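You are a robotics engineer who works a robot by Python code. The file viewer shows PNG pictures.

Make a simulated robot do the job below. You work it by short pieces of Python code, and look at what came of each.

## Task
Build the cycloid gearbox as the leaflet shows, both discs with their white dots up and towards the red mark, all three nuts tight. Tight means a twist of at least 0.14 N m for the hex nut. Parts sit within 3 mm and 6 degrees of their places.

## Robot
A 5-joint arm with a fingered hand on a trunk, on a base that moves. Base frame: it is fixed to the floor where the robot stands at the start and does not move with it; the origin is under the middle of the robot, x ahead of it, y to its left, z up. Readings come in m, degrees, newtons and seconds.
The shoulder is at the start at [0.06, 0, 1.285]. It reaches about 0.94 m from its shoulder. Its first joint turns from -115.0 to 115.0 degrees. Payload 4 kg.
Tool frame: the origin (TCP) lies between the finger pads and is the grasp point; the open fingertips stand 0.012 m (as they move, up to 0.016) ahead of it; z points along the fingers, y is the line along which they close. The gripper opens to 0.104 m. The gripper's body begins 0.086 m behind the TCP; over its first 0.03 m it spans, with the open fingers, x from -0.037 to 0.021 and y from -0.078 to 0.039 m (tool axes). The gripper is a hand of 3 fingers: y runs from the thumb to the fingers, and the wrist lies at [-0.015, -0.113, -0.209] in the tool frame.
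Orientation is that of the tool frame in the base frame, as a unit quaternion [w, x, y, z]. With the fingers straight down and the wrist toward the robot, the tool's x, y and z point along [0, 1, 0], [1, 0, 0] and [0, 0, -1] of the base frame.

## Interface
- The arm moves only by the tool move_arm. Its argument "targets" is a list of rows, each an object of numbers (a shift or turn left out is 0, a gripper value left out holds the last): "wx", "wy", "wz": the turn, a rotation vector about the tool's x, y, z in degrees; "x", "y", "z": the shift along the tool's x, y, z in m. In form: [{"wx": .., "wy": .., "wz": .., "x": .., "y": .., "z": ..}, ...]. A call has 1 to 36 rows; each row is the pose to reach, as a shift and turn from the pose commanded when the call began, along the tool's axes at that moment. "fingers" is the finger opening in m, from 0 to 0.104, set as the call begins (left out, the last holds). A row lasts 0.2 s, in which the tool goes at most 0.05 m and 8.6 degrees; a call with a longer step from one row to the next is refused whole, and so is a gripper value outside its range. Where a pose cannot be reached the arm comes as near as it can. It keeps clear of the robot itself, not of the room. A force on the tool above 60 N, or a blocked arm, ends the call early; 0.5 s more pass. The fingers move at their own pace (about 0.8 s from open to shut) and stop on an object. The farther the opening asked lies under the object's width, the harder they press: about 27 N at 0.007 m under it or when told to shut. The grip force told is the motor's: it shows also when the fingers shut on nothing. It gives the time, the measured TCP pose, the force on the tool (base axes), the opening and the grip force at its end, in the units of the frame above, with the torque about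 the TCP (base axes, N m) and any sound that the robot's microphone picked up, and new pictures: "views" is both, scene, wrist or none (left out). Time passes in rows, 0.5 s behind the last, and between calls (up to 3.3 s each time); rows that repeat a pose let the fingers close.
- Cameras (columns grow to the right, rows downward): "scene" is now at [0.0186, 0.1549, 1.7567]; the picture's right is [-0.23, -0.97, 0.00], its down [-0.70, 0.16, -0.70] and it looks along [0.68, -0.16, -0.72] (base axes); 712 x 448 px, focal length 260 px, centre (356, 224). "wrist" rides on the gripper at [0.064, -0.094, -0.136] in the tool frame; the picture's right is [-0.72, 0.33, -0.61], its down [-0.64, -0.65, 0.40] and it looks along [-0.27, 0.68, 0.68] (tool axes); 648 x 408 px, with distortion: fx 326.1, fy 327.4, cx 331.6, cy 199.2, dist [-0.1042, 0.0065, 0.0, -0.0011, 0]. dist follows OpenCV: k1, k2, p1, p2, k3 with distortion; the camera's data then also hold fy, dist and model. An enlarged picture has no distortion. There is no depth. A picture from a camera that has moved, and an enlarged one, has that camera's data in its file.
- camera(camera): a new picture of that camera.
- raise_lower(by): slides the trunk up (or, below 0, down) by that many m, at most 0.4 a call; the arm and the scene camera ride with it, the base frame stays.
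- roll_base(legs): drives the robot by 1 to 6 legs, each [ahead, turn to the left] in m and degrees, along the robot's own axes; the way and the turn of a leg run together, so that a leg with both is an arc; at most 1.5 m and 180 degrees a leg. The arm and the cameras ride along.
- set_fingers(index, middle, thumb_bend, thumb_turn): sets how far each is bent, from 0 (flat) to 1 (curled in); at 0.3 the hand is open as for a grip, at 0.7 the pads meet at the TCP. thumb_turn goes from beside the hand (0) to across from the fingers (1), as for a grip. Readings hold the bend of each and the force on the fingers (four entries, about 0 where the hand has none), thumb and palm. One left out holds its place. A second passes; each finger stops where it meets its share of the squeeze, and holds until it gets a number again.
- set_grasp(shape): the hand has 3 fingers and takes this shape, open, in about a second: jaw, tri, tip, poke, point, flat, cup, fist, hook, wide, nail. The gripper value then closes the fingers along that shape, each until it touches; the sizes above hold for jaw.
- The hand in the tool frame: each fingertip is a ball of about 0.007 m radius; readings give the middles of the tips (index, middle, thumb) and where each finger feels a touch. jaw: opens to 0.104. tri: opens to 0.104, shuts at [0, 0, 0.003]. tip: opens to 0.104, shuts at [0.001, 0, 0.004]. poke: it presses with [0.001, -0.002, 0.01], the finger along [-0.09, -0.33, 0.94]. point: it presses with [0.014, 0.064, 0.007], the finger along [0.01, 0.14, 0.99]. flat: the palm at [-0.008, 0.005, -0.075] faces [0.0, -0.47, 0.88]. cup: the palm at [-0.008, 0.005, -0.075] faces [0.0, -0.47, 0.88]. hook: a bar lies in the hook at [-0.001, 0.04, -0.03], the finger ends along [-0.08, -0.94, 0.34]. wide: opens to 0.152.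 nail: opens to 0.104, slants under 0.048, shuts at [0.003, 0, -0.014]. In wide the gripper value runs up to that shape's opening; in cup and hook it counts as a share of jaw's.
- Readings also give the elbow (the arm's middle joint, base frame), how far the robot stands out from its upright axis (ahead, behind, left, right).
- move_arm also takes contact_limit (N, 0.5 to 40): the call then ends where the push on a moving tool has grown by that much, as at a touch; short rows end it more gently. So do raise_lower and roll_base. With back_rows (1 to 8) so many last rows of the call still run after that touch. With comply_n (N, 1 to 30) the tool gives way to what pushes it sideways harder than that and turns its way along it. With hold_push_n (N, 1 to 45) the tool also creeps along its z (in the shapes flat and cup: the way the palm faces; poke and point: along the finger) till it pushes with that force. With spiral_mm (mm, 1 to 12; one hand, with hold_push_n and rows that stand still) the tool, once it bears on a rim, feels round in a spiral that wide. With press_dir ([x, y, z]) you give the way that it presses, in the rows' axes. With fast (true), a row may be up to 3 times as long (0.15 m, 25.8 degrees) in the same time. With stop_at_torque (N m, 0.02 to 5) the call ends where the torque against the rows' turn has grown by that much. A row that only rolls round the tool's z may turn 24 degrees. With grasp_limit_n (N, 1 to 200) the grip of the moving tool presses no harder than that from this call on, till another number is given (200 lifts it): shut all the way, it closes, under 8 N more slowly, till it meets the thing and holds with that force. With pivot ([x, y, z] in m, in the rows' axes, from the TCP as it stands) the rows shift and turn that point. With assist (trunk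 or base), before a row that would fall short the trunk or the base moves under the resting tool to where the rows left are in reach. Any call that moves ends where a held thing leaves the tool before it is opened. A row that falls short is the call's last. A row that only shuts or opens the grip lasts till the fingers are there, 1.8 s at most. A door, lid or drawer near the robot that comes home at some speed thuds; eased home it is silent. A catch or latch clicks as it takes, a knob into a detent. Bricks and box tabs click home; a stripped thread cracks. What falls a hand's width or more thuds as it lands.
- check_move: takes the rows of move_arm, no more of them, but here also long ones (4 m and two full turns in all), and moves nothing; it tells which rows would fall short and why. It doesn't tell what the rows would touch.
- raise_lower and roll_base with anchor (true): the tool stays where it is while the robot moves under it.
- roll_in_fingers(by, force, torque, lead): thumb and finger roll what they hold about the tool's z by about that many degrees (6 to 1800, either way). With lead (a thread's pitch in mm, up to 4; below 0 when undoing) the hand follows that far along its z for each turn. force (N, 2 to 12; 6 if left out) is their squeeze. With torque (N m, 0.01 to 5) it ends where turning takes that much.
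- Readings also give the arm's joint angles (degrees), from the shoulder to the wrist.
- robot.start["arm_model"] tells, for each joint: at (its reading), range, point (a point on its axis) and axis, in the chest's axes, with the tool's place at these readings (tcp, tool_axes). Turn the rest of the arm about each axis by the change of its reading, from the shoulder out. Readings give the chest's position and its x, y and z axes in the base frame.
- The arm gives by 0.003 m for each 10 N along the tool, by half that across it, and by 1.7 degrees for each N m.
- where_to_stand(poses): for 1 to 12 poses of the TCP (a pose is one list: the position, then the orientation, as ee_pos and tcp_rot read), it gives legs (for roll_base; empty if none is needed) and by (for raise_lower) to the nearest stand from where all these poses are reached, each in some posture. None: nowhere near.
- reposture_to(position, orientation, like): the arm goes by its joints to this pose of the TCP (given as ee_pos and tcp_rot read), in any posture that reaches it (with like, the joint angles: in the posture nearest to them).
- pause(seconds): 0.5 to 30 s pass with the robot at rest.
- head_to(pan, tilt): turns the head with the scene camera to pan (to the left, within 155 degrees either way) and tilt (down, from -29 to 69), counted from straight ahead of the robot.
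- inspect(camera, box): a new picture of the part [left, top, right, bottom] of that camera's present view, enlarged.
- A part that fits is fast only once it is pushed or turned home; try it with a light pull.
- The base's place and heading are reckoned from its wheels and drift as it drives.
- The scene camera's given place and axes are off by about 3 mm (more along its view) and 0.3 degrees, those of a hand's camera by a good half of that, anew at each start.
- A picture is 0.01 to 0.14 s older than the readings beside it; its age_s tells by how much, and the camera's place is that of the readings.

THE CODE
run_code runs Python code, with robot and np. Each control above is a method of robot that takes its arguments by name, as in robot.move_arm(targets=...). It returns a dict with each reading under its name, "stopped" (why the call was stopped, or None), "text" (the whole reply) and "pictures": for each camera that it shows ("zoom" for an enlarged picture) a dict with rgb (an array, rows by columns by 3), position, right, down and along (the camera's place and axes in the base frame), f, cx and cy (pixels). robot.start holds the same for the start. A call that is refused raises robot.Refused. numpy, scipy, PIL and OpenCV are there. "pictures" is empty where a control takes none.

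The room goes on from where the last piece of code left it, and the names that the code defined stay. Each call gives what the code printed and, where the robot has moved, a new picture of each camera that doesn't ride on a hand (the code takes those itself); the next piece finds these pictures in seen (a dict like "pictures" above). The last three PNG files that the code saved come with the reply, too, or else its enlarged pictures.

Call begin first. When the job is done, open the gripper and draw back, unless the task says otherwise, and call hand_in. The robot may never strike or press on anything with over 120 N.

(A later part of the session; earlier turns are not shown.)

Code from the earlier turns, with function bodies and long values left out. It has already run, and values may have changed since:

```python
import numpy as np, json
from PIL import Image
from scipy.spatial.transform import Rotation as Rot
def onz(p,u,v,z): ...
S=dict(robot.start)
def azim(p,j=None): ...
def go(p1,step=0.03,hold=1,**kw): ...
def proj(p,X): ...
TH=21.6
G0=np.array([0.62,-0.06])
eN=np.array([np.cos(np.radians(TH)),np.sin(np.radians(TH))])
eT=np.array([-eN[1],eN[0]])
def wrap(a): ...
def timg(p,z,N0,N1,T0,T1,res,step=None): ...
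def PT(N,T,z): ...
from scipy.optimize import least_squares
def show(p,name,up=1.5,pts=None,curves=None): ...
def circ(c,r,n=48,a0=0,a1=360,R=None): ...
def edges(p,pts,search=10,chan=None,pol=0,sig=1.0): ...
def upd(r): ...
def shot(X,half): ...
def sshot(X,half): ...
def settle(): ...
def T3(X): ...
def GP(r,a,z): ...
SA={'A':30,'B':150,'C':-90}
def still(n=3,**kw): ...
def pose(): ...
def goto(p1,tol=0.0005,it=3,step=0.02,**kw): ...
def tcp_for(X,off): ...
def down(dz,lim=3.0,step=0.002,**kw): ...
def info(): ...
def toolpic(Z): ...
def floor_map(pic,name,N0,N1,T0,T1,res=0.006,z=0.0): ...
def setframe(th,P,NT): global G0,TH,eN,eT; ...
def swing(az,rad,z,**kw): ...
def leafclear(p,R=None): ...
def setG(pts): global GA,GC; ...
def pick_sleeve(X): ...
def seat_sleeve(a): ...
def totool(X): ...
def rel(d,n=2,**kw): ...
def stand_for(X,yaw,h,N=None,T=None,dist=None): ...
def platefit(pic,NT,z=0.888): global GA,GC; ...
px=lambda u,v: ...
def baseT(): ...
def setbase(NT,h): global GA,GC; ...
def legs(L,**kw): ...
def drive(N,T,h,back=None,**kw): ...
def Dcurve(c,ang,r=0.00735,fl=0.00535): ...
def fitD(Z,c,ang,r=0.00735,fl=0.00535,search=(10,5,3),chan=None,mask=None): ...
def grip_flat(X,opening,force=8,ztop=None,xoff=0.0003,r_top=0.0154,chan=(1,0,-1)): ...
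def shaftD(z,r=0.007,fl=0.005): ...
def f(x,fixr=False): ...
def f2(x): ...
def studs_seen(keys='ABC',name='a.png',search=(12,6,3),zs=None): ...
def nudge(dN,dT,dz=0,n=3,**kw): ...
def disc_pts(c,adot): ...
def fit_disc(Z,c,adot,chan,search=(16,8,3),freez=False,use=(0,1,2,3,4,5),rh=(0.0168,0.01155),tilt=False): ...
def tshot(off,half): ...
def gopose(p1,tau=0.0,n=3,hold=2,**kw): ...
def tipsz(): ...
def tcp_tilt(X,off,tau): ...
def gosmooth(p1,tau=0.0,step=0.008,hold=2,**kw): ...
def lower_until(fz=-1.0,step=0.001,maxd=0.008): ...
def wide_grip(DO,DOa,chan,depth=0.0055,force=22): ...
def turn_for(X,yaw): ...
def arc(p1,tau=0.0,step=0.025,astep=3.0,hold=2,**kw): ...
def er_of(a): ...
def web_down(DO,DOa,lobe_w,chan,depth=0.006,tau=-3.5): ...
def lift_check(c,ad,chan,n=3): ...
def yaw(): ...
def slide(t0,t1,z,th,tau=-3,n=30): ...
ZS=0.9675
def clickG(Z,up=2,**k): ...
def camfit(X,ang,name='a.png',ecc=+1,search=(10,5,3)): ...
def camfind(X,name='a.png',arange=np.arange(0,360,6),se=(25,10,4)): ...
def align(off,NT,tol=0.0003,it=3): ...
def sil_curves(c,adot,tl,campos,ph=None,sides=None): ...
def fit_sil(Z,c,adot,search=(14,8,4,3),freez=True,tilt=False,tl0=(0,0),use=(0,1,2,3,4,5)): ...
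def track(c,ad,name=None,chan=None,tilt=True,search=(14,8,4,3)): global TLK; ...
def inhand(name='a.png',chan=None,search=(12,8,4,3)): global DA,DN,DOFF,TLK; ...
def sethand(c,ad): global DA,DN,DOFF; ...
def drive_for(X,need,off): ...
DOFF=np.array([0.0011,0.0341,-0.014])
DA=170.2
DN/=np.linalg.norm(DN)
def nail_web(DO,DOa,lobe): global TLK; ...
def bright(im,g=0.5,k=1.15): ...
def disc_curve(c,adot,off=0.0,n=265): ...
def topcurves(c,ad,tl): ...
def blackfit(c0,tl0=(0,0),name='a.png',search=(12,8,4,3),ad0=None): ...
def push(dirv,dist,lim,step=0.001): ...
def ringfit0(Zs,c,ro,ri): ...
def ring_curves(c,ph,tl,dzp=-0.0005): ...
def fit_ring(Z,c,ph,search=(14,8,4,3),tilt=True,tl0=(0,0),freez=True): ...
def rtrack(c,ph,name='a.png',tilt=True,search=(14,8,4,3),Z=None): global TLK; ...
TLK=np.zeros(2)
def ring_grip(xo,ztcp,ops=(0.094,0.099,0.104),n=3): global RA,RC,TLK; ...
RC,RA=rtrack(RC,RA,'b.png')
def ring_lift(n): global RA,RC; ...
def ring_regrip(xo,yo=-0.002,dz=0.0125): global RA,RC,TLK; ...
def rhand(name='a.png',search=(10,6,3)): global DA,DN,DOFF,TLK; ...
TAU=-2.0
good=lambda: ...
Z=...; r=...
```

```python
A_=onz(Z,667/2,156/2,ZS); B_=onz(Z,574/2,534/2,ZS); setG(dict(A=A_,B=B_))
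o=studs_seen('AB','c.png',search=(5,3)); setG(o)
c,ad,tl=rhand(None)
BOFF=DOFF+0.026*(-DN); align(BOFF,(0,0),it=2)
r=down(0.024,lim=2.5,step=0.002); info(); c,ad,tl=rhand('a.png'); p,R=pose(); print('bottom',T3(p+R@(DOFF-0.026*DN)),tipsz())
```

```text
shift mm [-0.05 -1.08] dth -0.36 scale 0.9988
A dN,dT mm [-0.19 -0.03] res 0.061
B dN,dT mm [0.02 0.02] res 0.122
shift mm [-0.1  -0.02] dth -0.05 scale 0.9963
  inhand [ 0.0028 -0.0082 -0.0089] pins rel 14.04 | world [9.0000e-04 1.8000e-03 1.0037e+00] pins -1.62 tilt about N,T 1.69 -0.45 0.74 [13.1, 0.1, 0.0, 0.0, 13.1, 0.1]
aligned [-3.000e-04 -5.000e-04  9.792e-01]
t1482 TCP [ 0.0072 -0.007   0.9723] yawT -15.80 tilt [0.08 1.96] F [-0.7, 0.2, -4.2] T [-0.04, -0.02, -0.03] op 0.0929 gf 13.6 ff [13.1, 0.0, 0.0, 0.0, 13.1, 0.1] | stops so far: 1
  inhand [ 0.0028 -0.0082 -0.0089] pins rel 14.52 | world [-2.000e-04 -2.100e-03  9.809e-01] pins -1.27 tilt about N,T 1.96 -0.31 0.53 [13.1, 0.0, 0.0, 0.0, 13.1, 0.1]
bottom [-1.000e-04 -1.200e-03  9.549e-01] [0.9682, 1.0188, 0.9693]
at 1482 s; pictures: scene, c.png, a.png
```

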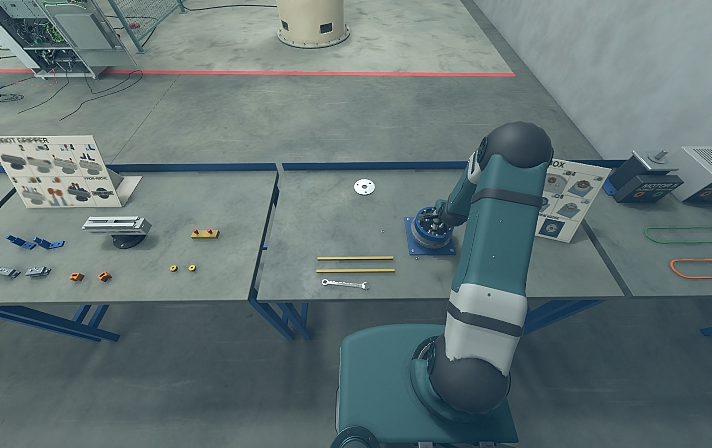

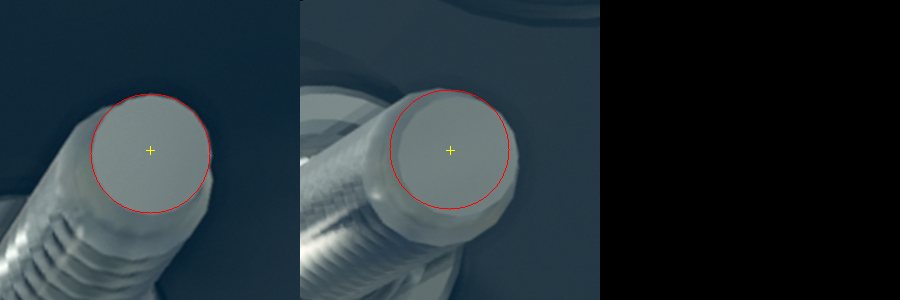

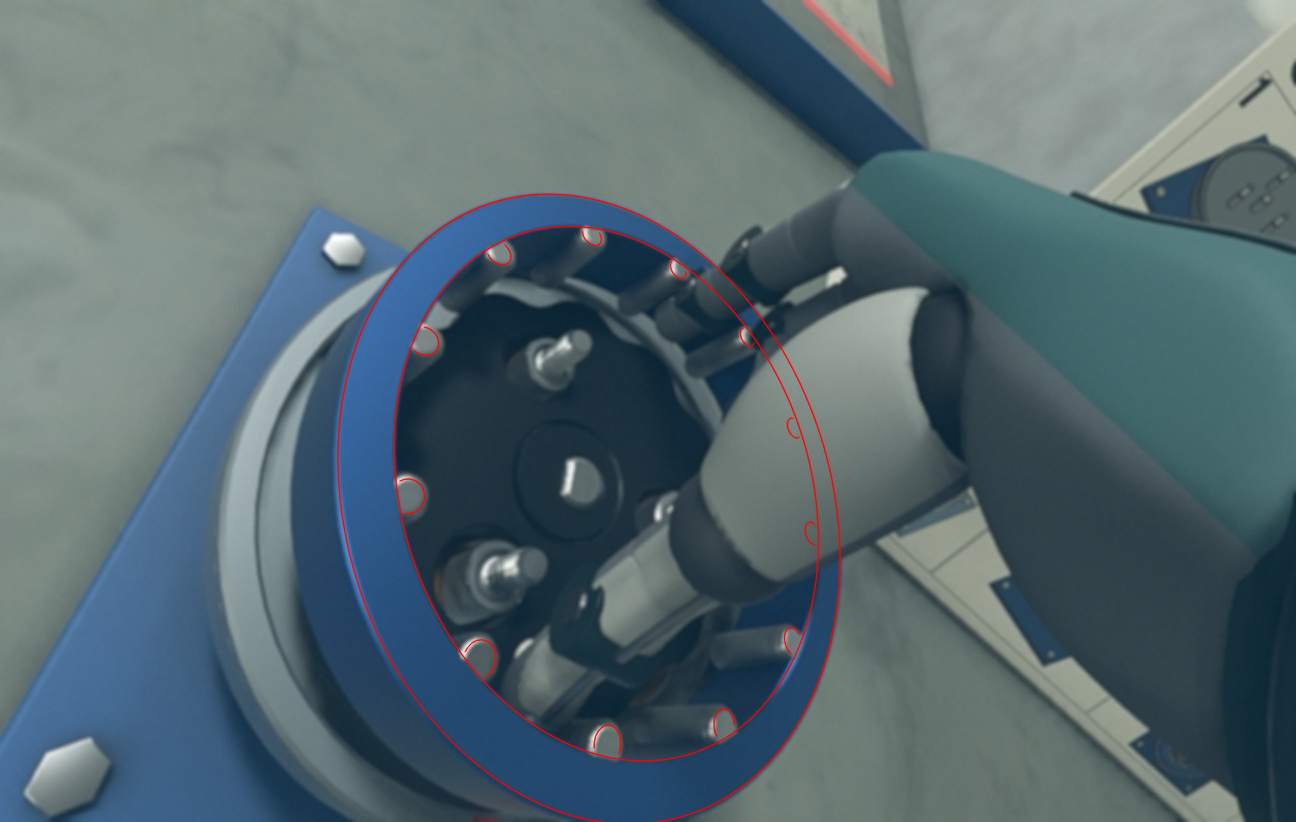

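```python
r=upd(robot.move_arm(targets=[dict(wy=-0.5,wz=-0.2),dict(wy=-1.0,wz=-0.45),dict(wy=-1.5,wz=-0.7)]+[dict(wy=-1.5,wz=-0.7)]*2)); info(); c,ad,tl=rhand(None)
align(DOFF-0.026*DN,(0,0.0003),it=2)
r=down(0.016,lim=2.5,step=0.001); info(); c,ad,tl=rhand('a.png'); p,R=pose(); print('bottom',T3(p+R@(DOFF-0.026*DN)),tipsz(),S.get('touch'))
```

```text
t1483 TCP [ 0.0066 -0.0071  0.9724] yawT -14.80 tilt [-0.7   1.66] F [-0.5, -0.4, -5.6] T [-0.01, 0.0, 0.0] op 0.0929 gf 12.8 ff [13.1, 0.0, 0.0, 0.0, 13.0, 0.1] | stops so far: 1
  inhand [ 0.0027 -0.0081 -0.0088] pins rel 13.83 | world [-8.000e-04 -2.300e-03  9.809e-01] pins -0.97 tilt about N,T 1.24 0.03 0.61 [13.1, 0.0, 0.0, 0.0, 13.0, 0.1]
aligned [7.000e-04 7.000e-04 9.553e-01]
t1489 TCP [ 0.0083 -0.0048  0.9603] yawT -14.66 tilt [-0.54  1.68] F [-0.2, -0.3, -4.1] T [-0.03, -0.09, 0.04] op 0.0929 gf 14.4 ff [14.6, 0.0, 0.0, 0.0, 13.3, 0.0] | stops so far: 1
stopped in row 14: touch
  inhand [ 0.0028 -0.0083 -0.0086] pins rel 13.8 | world [8.000e-04 2.000e-04 9.687e-01] pins -0.86 tilt about N,T 0.58 0.21 0.57 [14.6, 0.0, 0.0, 0.0, 13.3, 0.0]
bottom [7.000e-04 4.000e-04 9.427e-01] [0.9556, 1.007, 0.9588] [[0.0037, 0.0519, 0.0041], None, [0.0029, -0.07, 0.0039]]
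at 1489 s; pictures: scene, a.png
```

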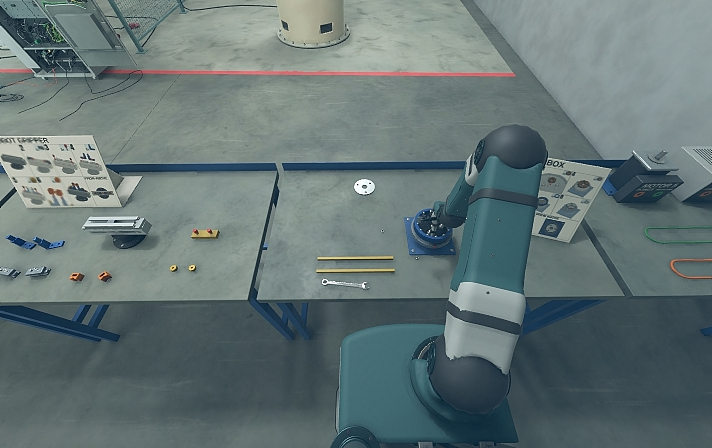

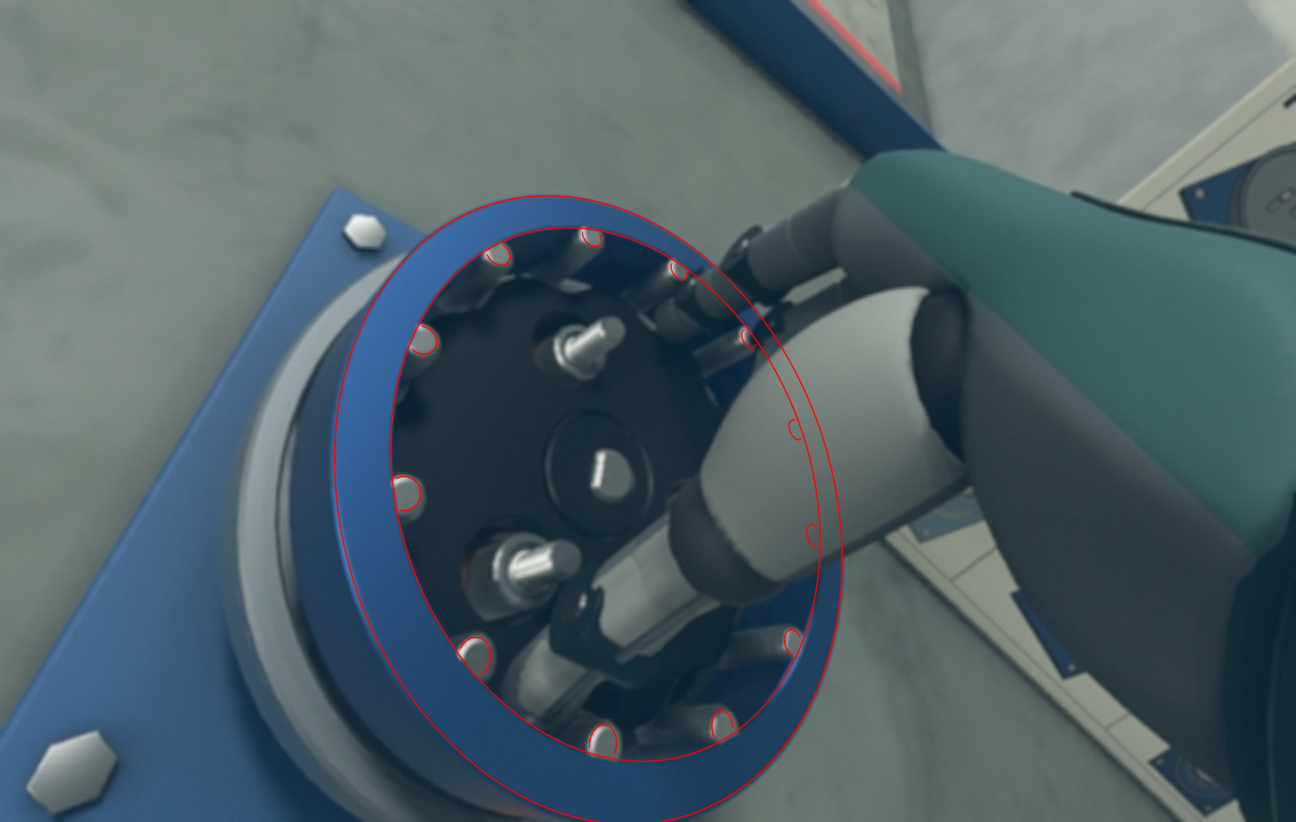

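```python
nudge(-0.0005,-0.0002,0.001); info()
r=upd(robot.set_fingers(index=0.44,thumb_bend=0.34)); info(); print(S['fingertips'],S.get('touch'))
TLK=np.zeros(2); Z=shot(PT(0,0,0.957),0.085); show(Z,'b.png')
r=down(-0.035,lim=3,step=0.003); info()
if not r['stopped']:
    go(PT(0.0,-0.02,1.06),hold=2); settle(); RC,RA=rtrack(PT(0,0,0.958),TH-0.9,'a.png',search=(20,12,6,3))
```

```text
t1489 TCP [ 0.0077 -0.0047  0.9606] yawT -14.66 tilt [-0.57  1.66] F [2.0, -0.9, -4.4] T [-0.01, -0.05, -0.01] op 0.0929 gf 13.8 ff [14.4, 0.0, 0.0, 0.0, 13.4, 0.0] | stops so far: 1
t1491 TCP [ 0.0063 -0.0049  0.9614] yawT -14.71 tilt [-0.54  1.72] F [-3.7, -0.7, 0.1] T [-0.01, 0.0, -0.07] op 0.093 gf 2.3 ff [4.0, 0.1, 0.0, 0.1, 0.4, 0.0] | stops so far: 1
[[0.0075, 0.0494, 0.0031], [-0.0087, -0.0033, -0.0467], [0.0, -0.0587, 0.0024]] [[0.0076, 0.0553, 0.0044], None, None]
t1494 TCP [ 0.0075 -0.0044  0.9945] yawT -14.66 tilt [-0.57  1.6 ] F [-0.3, -0.1, -0.3] T [0.03, 0.02, 0.02] op 0.1007 gf 0.1 ff [0.0, 0.1, 0.0, 0.1, 0.0, 0.0] | stops so far: 1
   ring [ 0.019  -0.0053  0.1037] [ 4.000e-04 -6.000e-04  9.571e-01] pins -0.58 0.49 tilt N,T -0.04 -0.16
at 1495 s; pictures: scene, b.png, a.png
```

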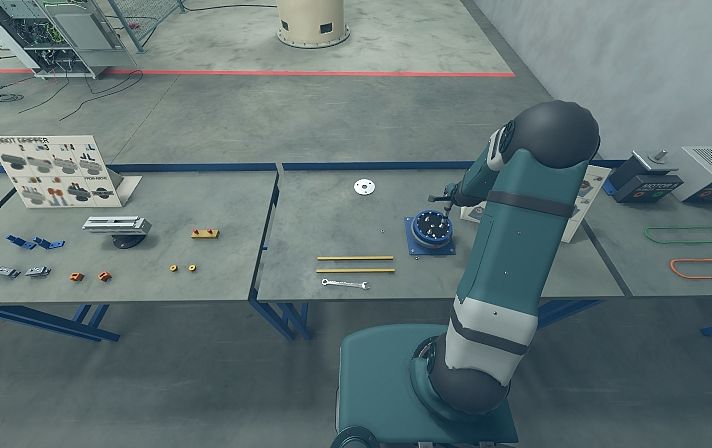

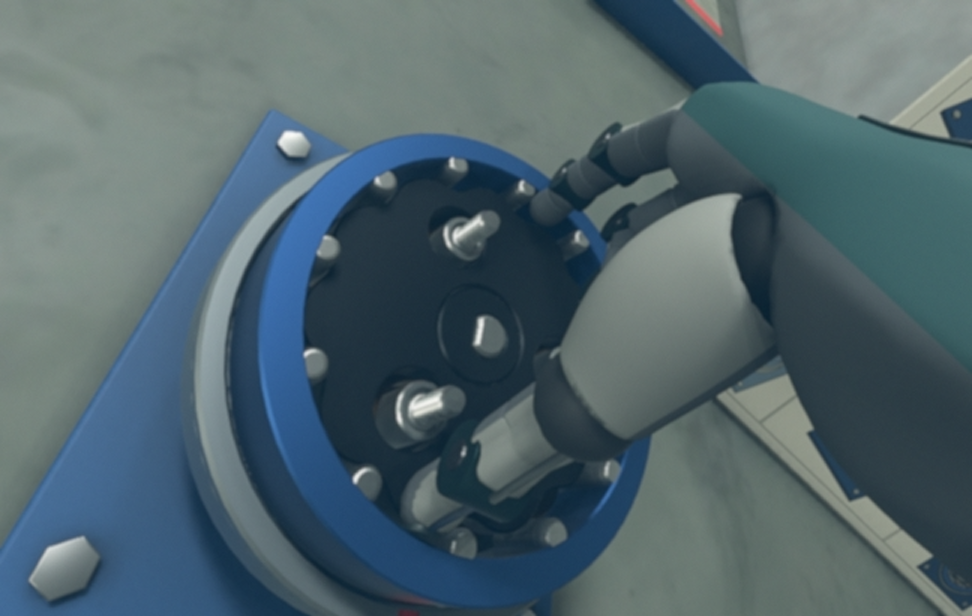

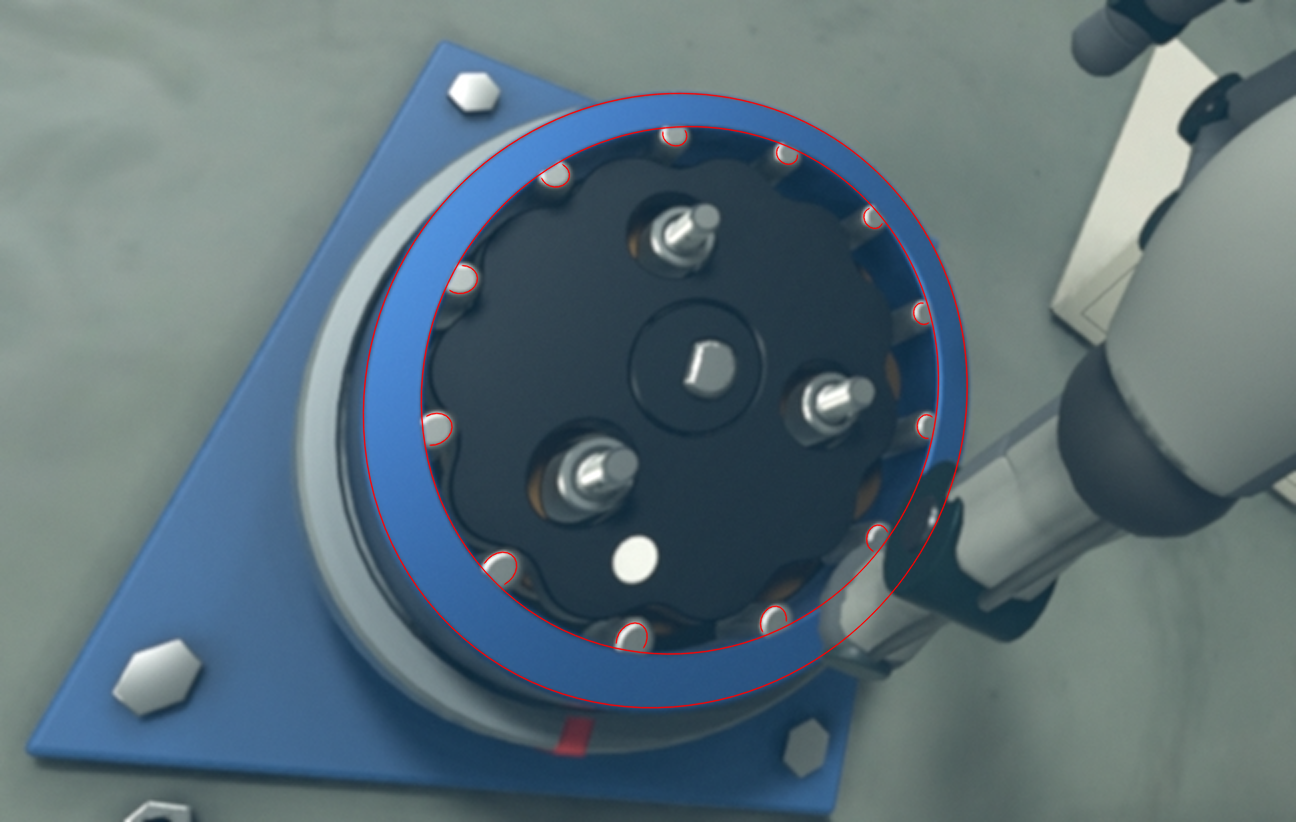

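```python
upd(robot.set_grasp(shape='nail')); still(3,fingers=0.047)
arc(PT(0.1,0.15,1.04)); arc(PT(0.24,0.24,0.97)); settle(); info()
Zc1=shot(PT(0.269,0.255,0.885),0.06); show(Zc1,'a.png',up=2); Image.fromarray(timg(Zc1,0.885,0.21,0.33,0.195,0.315,0.00015,0.01)).save('b.png')
Zs=sshot(PT(0.09,-0.37,1.0),0.2); show(Zs,'c.png',up=2)
```

```text
t1504 TCP [0.2386 0.24   0.9692] yawT 7.35 tilt [0.05 0.32] F [0.1, 0.1, -0.2] T [0.0, 0.01, -0.03] op 0.0471 gf 0.1 ff [0.0, 0.0, 0.0, 0.0, 0.0, 0.0] | stops so far: 1
at 1504 s; pictures: scene, a.png, b.png, c.png
```

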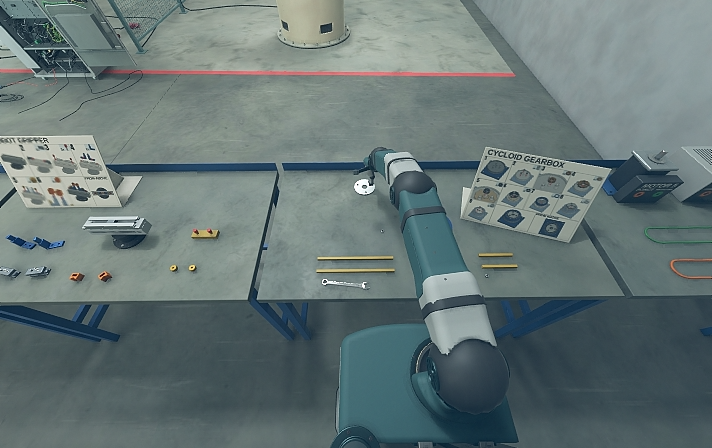

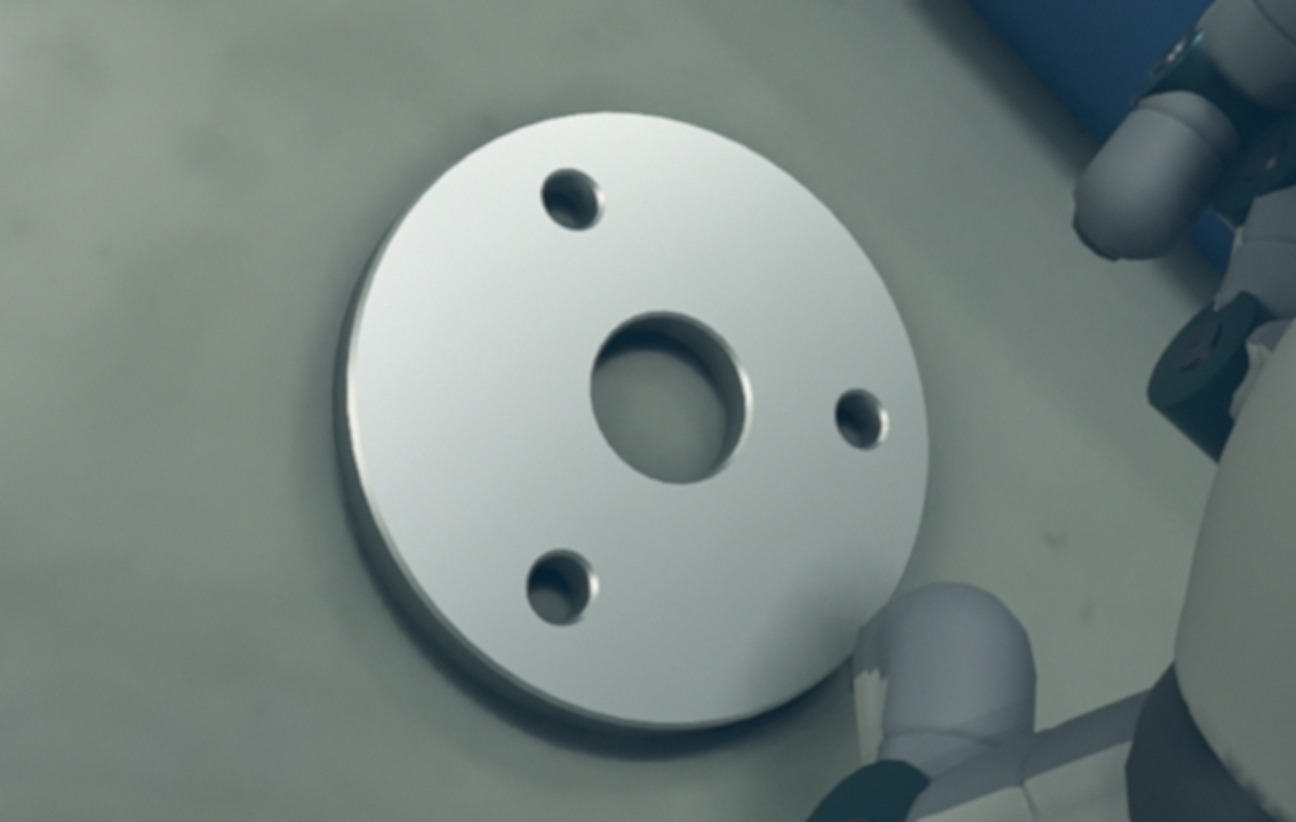

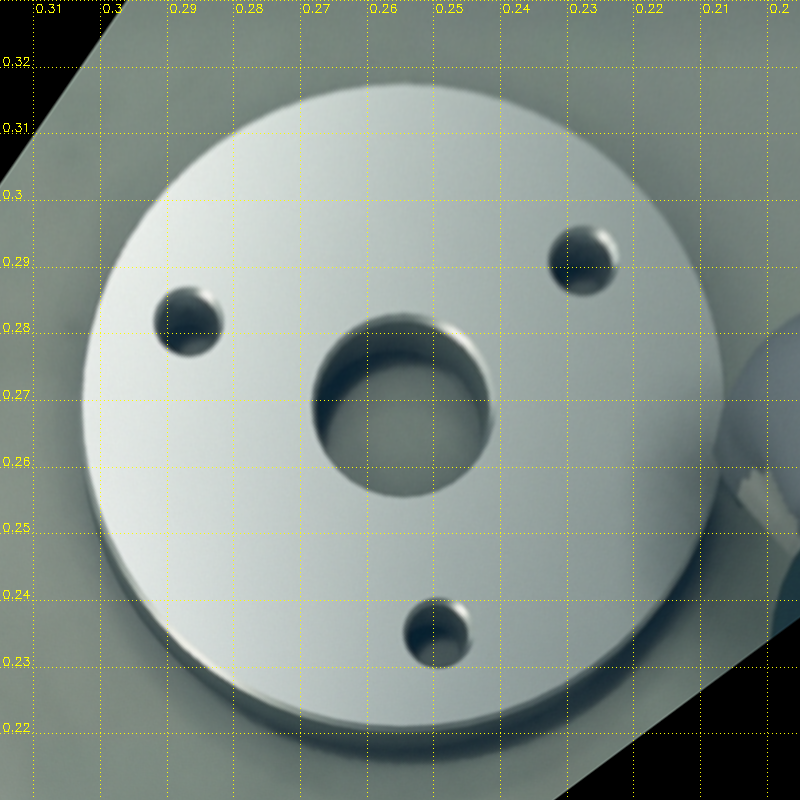

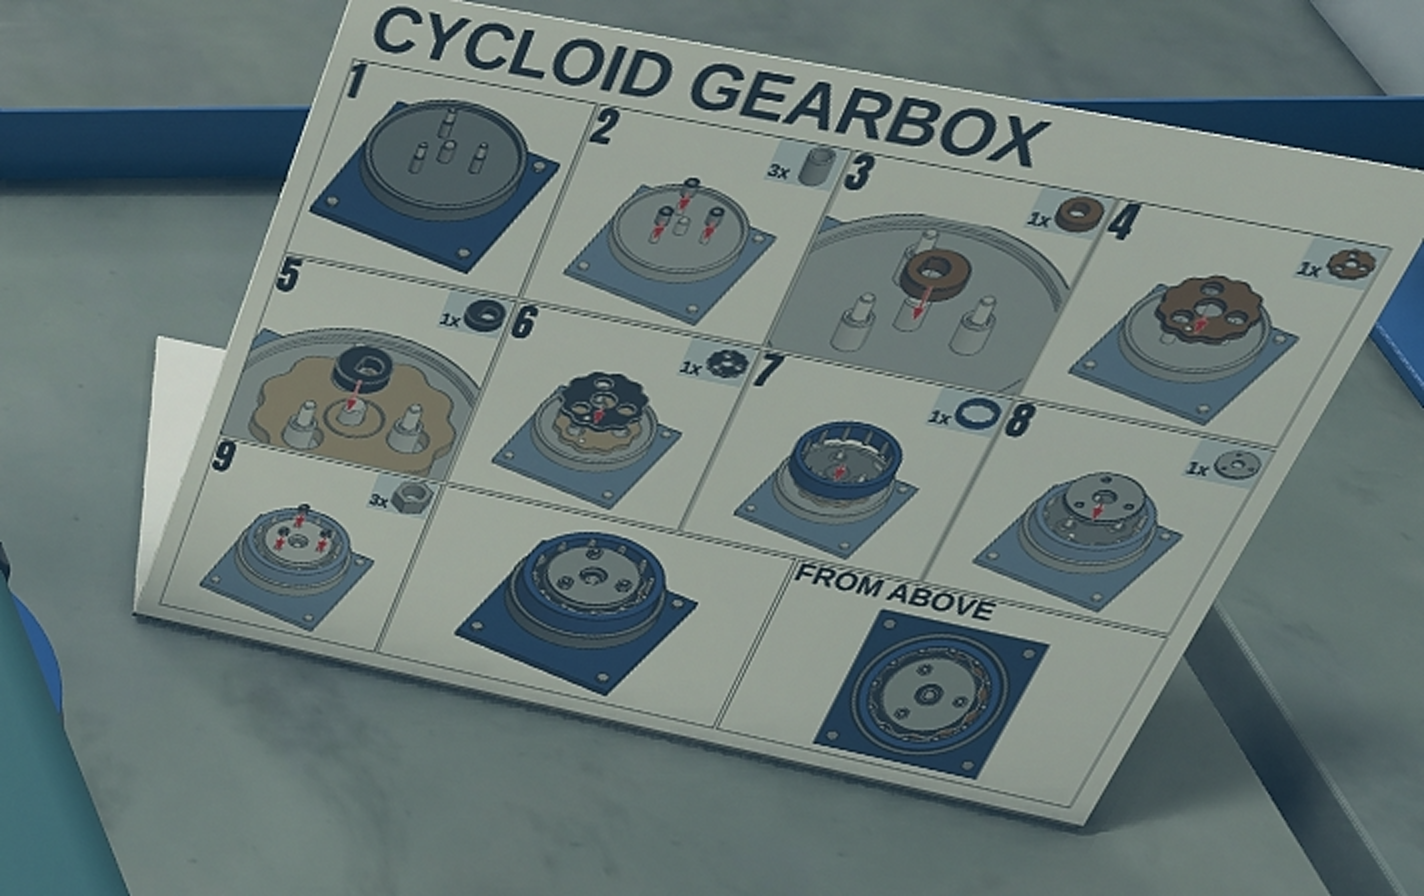

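```python
CR_=[0.0473,0.0134,0.0051]
def cover_curves(c,ph,tl,rr=None):
    rr=rr or CR_
    cv=[circ([0,0,0],rr[0],120),circ([0,0,0],rr[1],48)[::-1]]+[circ(0.034*er_of(ph+120*k),rr[2],24)[::-1] for k in range(3)]
    Rm=Rot.from_rotvec([tl[0],tl[1],0]).as_matrix(); return [P@Rm.T+c for P in cv]
def fit_cover(Z,c,ph,search=(14,8,4,3),tilt=True,tl0=(0,0),freer=False,pol=-1):
    global CR_
    c=np.array(c,float); tl=np.radians(np.array(tl0,float)); rr=list(CR_)
    for se in search:
        cv=cover_curves(c,ph,tl,rr); E=[];Nn=[];Wt=[]
        for i,P in enumerate(cv):
            uv,w=edges(Z,P,se,(1,1,1),pol=pol); u0=proj(Z,P); t=np.gradient(u0,axis=0); t/=np.linalg.norm(t,axis=1,keepdims=True)
            E.append(uv);Nn.append(np.stack([-t[:,1],t[:,0]],1));Wt.append(w)
        E=np.vstack(E);Nn=np.vstack(Nn);Wt=np.concatenate(Wt); ok=Wt>0.3*np.median(Wt[Wt>0]); z0=c[2]; tl_=tl.copy(); r0=np.array(rr)
        def f(x):
            u=proj(Z,np.vstack(cover_curves(x[:3],x[3],x[4:6] if tilt else tl_,list(x[6:]) if freer else list(r0)))); return np.r_[((u-E)*Nn).sum(1)[ok],(x[2]-z0)*10,(x[4:6]-tl_)*0.1,(x[6:]-r0)]
        s=least_squares(f,np.r_[c,ph,tl,rr],loss='cauchy',f_scale=1.0 if se>4 else 0.6,x_scale=[1e-3,1e-3,1e-3,1,.01,.01,1e-3,1e-3,1e-3]); c=s.x[:3]; ph=s.x[3]; tl=s.x[4:6] if tilt else tl
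        if freer: rr=list(s.x[6:])
    if freer: CR_=rr; print(rr)
    return c,ph,float(np.median(np.abs(s.fun))),cover_curves(c,ph,tl,rr),np.degrees(tl)
def ctrack(c,ph,name='a.png',tilt=True,search=(14,8,4,3),Z=None,**kw):
    global TLK
    Z=Z or shot(c,0.06); c,ph,e,cv,tl=fit_cover(Z,c,ph,search,tilt,TLK if tilt else (0,0),**kw); TLK=tl
    print('   cover',totool(c).round(4),T3(c),'holes',round(wrap(ph-TH),2),round(e,2),'tilt N,T',round(tl@eN,2),round(tl@eT,2))
    if name: show(Z,name,up=2,curves=cv)
    return c,ph
CC,CA=ctrack(PT(0.268,0.2545,0.887),TH+68.7,'a.png',tilt=False,Z=Zc1,freer=True)
CT=T3(CC); CTa=wrap(CA-TH)
st,r_=stand_for(CC-0.03*er_of(TH+19.5),19.5,90,N=-0.48); print(st,r_)
```

```text
[np.float64(0.0473255419309983), np.float64(0.013474750440918499), np.float64(0.005057858232439854)]
   cover [0.0114 0.0296 0.0808] [0.267  0.2552 0.8886] holes 68.73 0.16 tilt N,T 0.0 0.0
[-0.48       -0.08532038] 0.7677746526588559
at 1504 s; pictures: a.png
```

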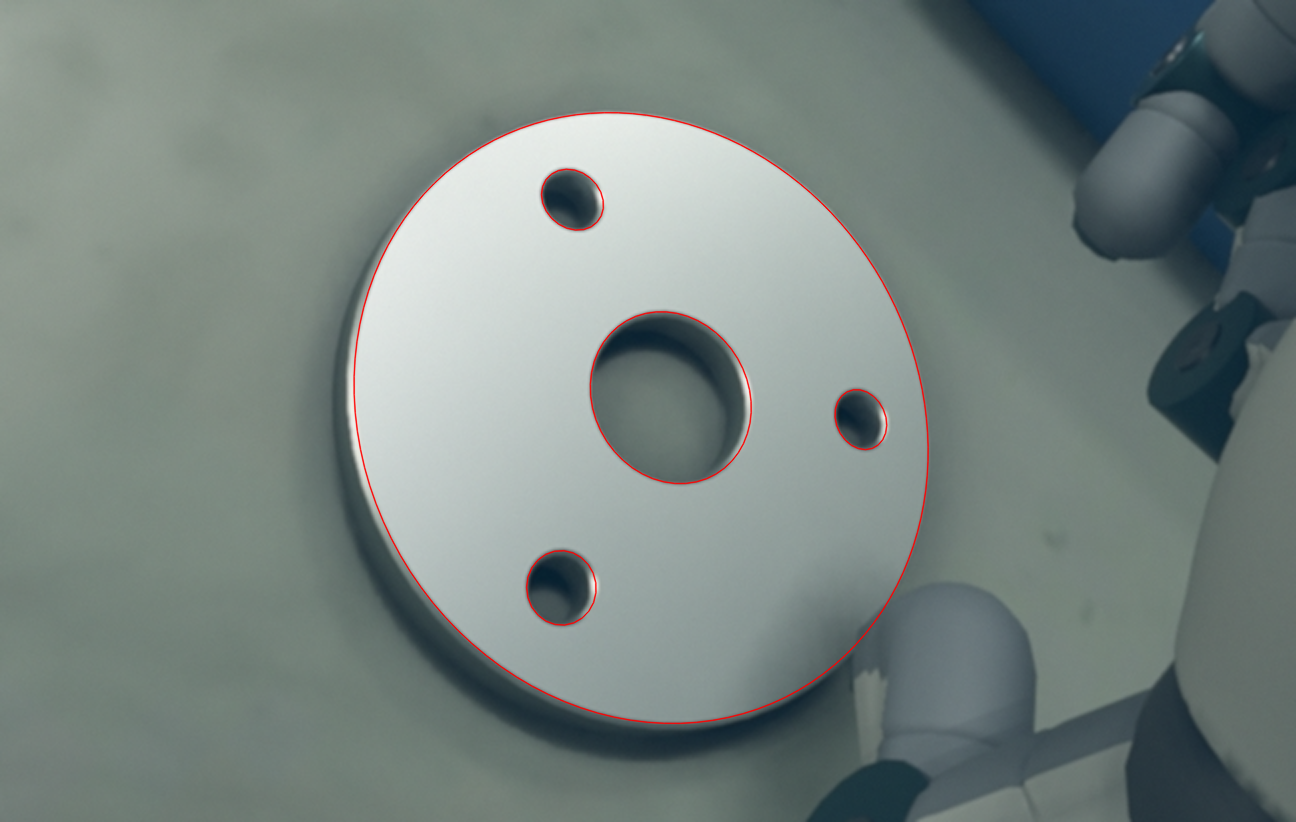

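```python
st,r_=stand_for(CC-0.03*er_of(TH+18.5),18.5,85,N=-0.485); print(st,r_)
arc(PT(0.15,0.2,1.08)); arc(PT(-0.07,0.13,1.1)); swing(-65,0.45,1.1)
drive(st[0],st[1],85,back=True); info()
g=PT(0.245,0.235,0.97); print(leafclear(g),leafclear(PT(0.238,0.246,0.872)))
arc(PT(0.1,0.19,1.06)); arc(g); settle(); info()
Z=shot(PT(*CT),0.07); show(Z,'a.png',up=2,curves=cover_curves(PT(*CT),TH+CTa,[0,0]))
```

```text
[-0.485      -0.07033596] 0.7624899438967442
legs [[0.0, 116.461], [-0.219, 0.0], [0.0, -31.26]] odo [-0.482 -0.066] 86.22 cmd [-0.485  -0.0703] 85.0 None
t1522 TCP [-0.0575  0.1427  1.0977] yawT 18.05 tilt [ 0.04 -0.08] F [-0.1, 0.7, 0.4] T [0.03, 0.02, 0.03] op 0.0471 gf 0.0 ff [0.1, 0.0, 0.0, 0.0, 0.1, 0.0] | stops so far: 1
('wrist', np.float64(0.342), [67.0, 78.0, 0.0, 47.0, 0.0, 18.0, 0.0]) ('fore', np.float64(0.325), [66.0, 95.0, 0.0, 29.0, 0.0, 19.0, 0.0])
t1528 TCP [0.2446 0.2355 0.97  ] yawT 17.64 tilt [ 0.   -0.01] F [-0.1, 0.0, 0.9] T [0.02, 0.04, -0.02] op 0.0471 gf 0.0 ff [0.0, 0.0, 0.0, 0.0, 0.0, 0.0] | stops so far: 1
at 1528 s; pictures: scene, a.png
```

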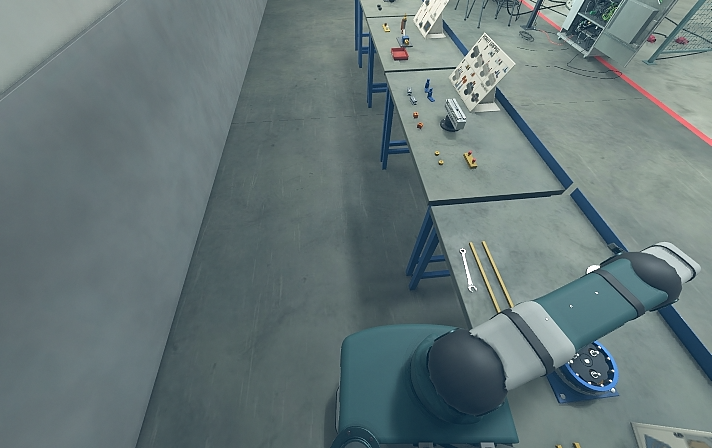

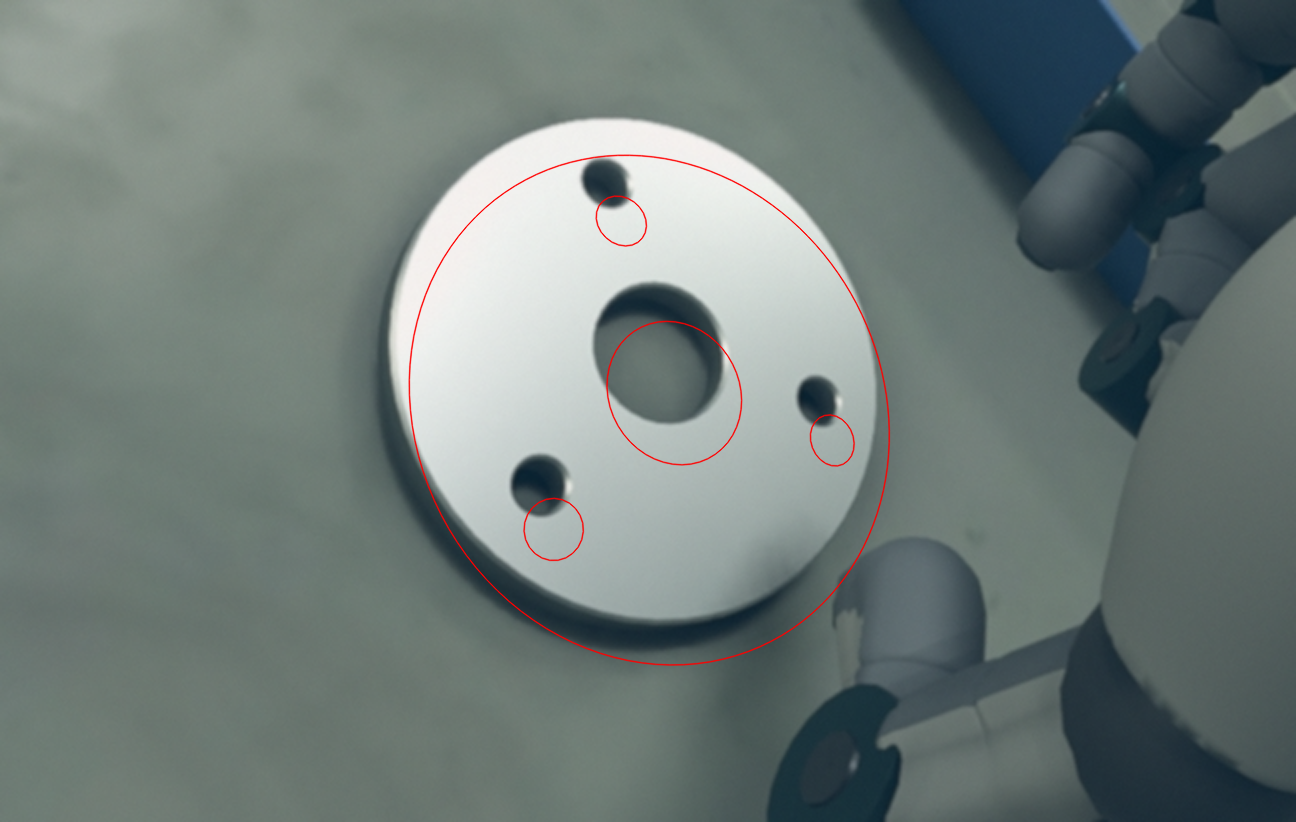

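```python
CC,CA=ctrack(onz(Z,658/2,352/2,CT[2]),TH+CTa,None,tilt=False); setframe(CA-CTa,CC,CT[:2]); GC=G0.copy(); GA=TH; print(baseT())
p,R=pose(); go(p+[0,0,0.05]); upd(robot.raise_lower(by=-0.06)); info(); print(S['chest position'])
still(4,fingers=0.043); ft=np.array(S['fingertips']); mid=(ft[0]+ft[2])/2+[0.0002,0,0]; print(ft)
a=azim(CC); web=CC-0.0305*er_of(a)
g=tcp_for(np.r_[web[:2],0.903],mid); goto(g+[0,0,0.02],it=1); goto(g,it=2); settle(); info(); print(S['joint angles'])
CC,CA=ctrack(CC,CA,'b.png',tilt=False,search=(10,5,3)); t=totool(CC); print(t,mid)
rel([t[0]-mid[0],t[1]-0.0305-mid[1],0],3)
r=down(0.022,lim=2,step=0.001); info(); print(tipsz(),S['fingertips'])
show(shot(web,0.05),'a.png')
```

```text
cover [0.0182 0.0319 0.0811] [0.2695 0.2626 0.8889] holes 69.25 0.13 tilt N,T 0.0 0.0
(array([-0.49017819, -0.07096081]), np.float64(84.54098469805854))
t1530 TCP [0.2417 0.2279 0.9593] yawT 17.13 tilt [-0.01  0.18] F [-0.3, -0.1, -0.4] T [0.03, 0.0, 0.01] op 0.0471 gf 0.0 ff [0.0, 0.1, 0.0, 0.0, 0.1, 0.1] | stops so far: 1
[-0.5912, -0.3833, 1.2593]
[[ 0.0007  0.0285 -0.0139]
 [-0.0087 -0.0033 -0.0467]
 [ 0.0001 -0.0289 -0.015 ]]
t1536 TCP [0.2371 0.2468 0.8886] yawT 18.24 tilt [0.27 0.08] F [-0.1, -0.6, 0.0] T [-0.01, 0.01, -0.03] op 0.0423 gf 0.0 ff [0.1, 0.0, 0.0, 0.0, 0.0, 0.0] | stops so far: 1
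[66.0, 81.9, 0.0, 43.1, 0.0, 17.9, 0.4]
   cover [-0.0008  0.03   -0.0003] [0.2658 0.2554 0.8889] holes 68.81 0.17 tilt N,T 0.0 0.0
[-0.00077046  0.02995936 -0.00029791] [ 0.0006  -0.0002  -0.01445]
t1541 TCP [0.2383 0.2453 0.8756] yawT 18.12 tilt [0.21 0.2 ] F [-0.9, -0.9, 0.2] T [0.03, -0.07, -0.01] op 0.0423 gf 0.1 ff [1.4, 0.0, 0.0, 0.0, 0.0, 0.0] | stops so far: 1
stopped in row 16: touch
[0.8893, 0.9222, 0.8905] [[0.0007, 0.0293, -0.0136], [-0.0087, -0.0033, -0.0467], [0.0001, -0.0289, -0.015]]
at 1541 s; pictures: scene, b.png, a.png
```

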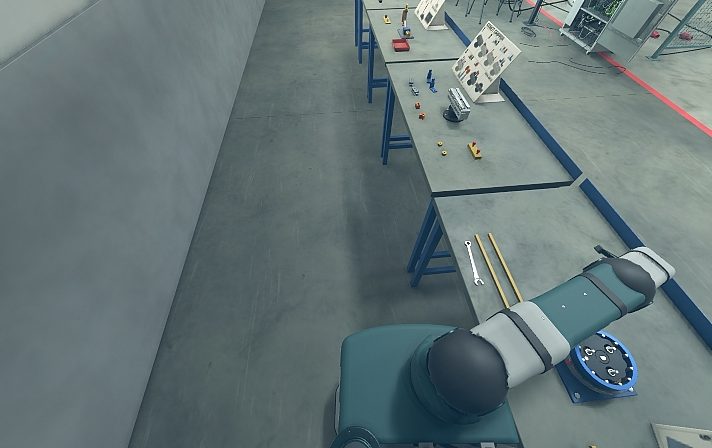

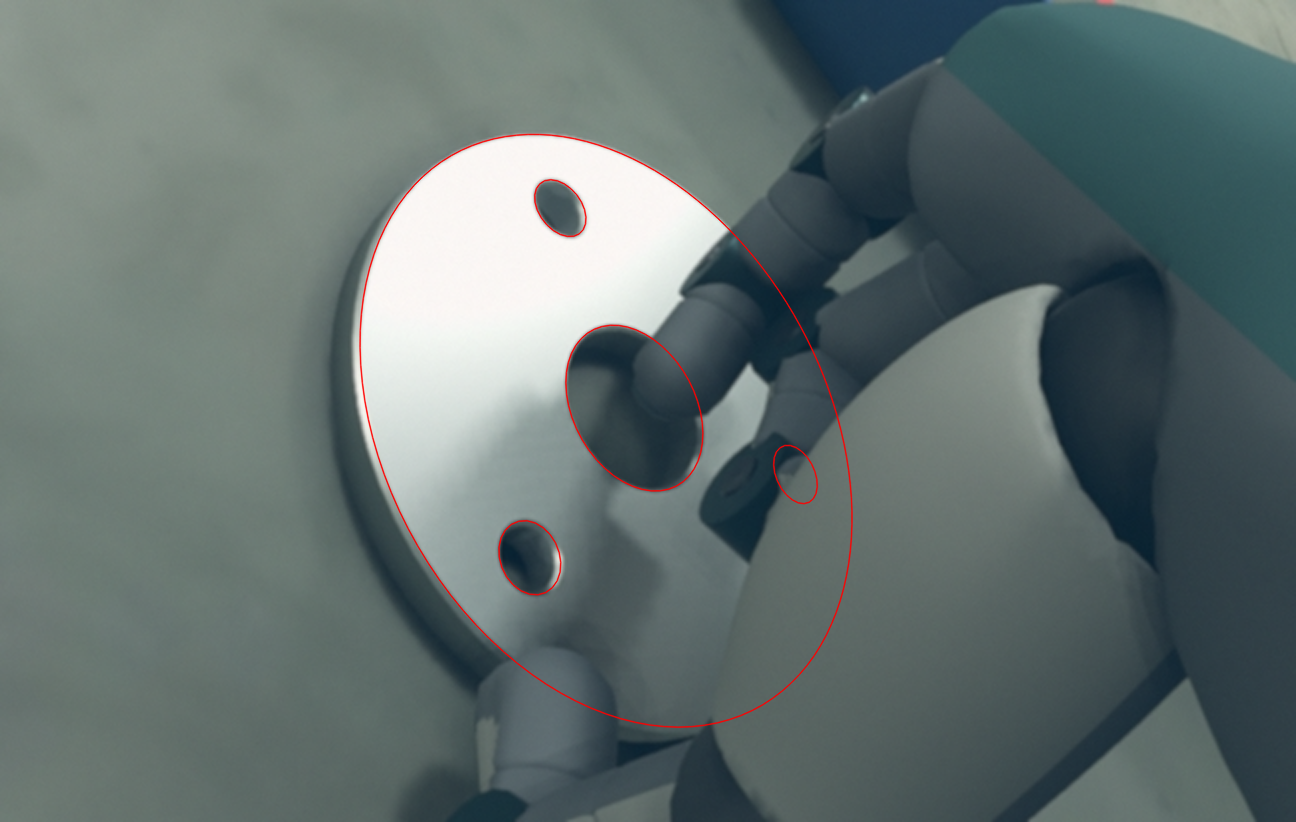

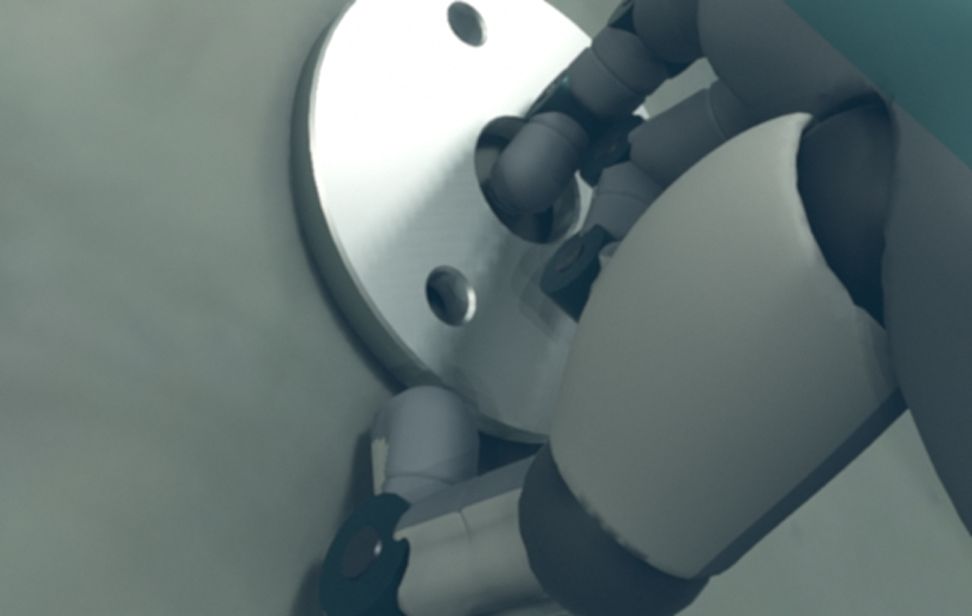

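```python
r=upd(robot.move_arm(targets=[dict(x=0.0)]*5,hold_push_n=4)); info(); print(tipsz())
r=upd(robot.move_arm(targets=[dict(x=0.0)]*10,fingers=0.0,grasp_limit_n=15,hold_push_n=4)); info(); print(S['fingertips'],tipsz())
TLK=np.zeros(2); CC,CA=ctrack(CC,CA,None)
for k in range(5):
    r=upd(robot.move_arm(targets=[dict(z=-0.001),dict(z=-0.0025)]+[dict(z=-0.004)]*2)); info(); print(S['fingertips'])
    CC,CA=ctrack(CC+[0,0,0.0025],CA,'a.png')
    if r['stopped']: break
```

```text
t1542 TCP [0.2387 0.2453 0.8751] yawT 18.09 tilt [0.21 0.42] F [-0.7, -1.0, 4.4] T [0.11, -0.19, -0.02] op 0.0424 gf 0.0 ff [4.1, 0.0, 0.0, 0.0, 0.1, 0.0] | stops so far: 1
[0.8889, 0.9217, 0.8899]
t1544 TCP [0.239  0.2443 0.8749] yawT 18.12 tilt [0.21 0.14] F [0.0, -0.9, 3.1] T [0.0, -0.01, 0.0] op 0.0295 gf 15.5 ff [15.5, 0.0, 0.0, 0.0, 15.1, 0.0] | stops so far: 1
[[0.0017, 0.0211, -0.0136], [-0.0092, -0.0032, -0.0598], [0.0016, -0.0241, -0.0154]] [0.8885, 0.9346, 0.8902]
   cover [ 0.0016  0.0293 -0.0139] [0.2663 0.2548 0.8889] holes 68.7 0.18 tilt N,T -0.29 -0.06
t1546 TCP [0.2387 0.2444 0.8767] yawT 18.12 tilt [0.21 0.12] F [-1.3, -0.2, -1.4] T [0.05, -0.01, 0.02] op 0.0279 gf 8.4 ff [8.9, 0.0, 0.1, 0.0, 9.0, 0.0] | stops so far: 1
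[[0.0012, 0.0206, -0.0131], [-0.0092, -0.0032, -0.0598], [0.002, -0.024, -0.0141]]
   cover [ 0.001   0.0291 -0.0116] [0.2661 0.2543 0.8883] holes 68.37 0.2 tilt N,T -0.28 -0.06
t1547 TCP [0.2379 0.244  0.8809] yawT 18.12 tilt [0.2  0.08] F [-0.3, -1.0, -2.7] T [0.0, -0.01, -0.05] op 0.0277 gf 15.0 ff [13.2, 0.0, 0.1, 0.0, 12.7, 0.0] | stops so far: 1
[[0.0012, 0.0206, -0.0131], [-0.0092, -0.0032, -0.0598], [0.002, -0.024, -0.0141]]
   cover [ 0.0012  0.0284 -0.0104] [0.2646 0.2539 0.8914] holes 67.22 0.4 tilt N,T -0.81 1.14
t1548 TCP [0.2377 0.244  0.8832] yawT 18.11 tilt [ 0.16 -0.11] F [0.0, -0.2, -3.2] T [-0.03, 0.09, -0.02] op 0.0271 gf 14.3 ff [13.4, 0.0, 0.1, 0.0, 12.3, 0.0] | stops so far: 1
[[0.0015, 0.0216, -0.0112], [-0.0092, -0.0032, -0.0598], [0.0005, -0.0234, -0.0133]]
   cover [ 0.0006  0.0296 -0.0084] [0.2657 0.2538 0.8915] holes 68.03 0.19 tilt N,T -0.96 4.0
t1549 TCP [0.2385 0.2441 0.8875] yawT 18.11 tilt [ 0.16 -0.12] F [0.1, -1.2, -3.4] T [-0.06, 0.06, 0.02] op 0.0267 gf 15.1 ff [13.7, 0.1, 0.0, 0.0, 12.6, 0.1] | stops so far: 1
[[0.0015, 0.0216, -0.0112], [-0.0092, -0.0032, -0.0598], [0.0006, -0.0227, -0.0148]]
   cover [ 0.0006  0.0295 -0.0069] [0.2664 0.2539 0.8944] holes 67.26 0.43 tilt N,T 0.62 6.5
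t1550 TCP [0.2388 0.2447 0.8932] yawT 18.11 tilt [ 0.16 -0.05] F [0.0, 1.0, -3.0] T [-0.04, 0.06, 0.04] op 0.0263 gf 15.3 ff [13.2, 0.0, 0.0, 0.0, 12.4, 0.0] | stops so far: 1
[[0.003, 0.0209, -0.0121], [-0.0092, -0.0032, -0.0598], [0.0006, -0.0227, -0.0148]]
   cover [ 0.0019  0.03   -0.0052] [0.2667 0.2558 0.8984] holes 69.19 0.61 tilt N,T 4.22 9.22
at 1550 s; pictures: scene, a.png
```

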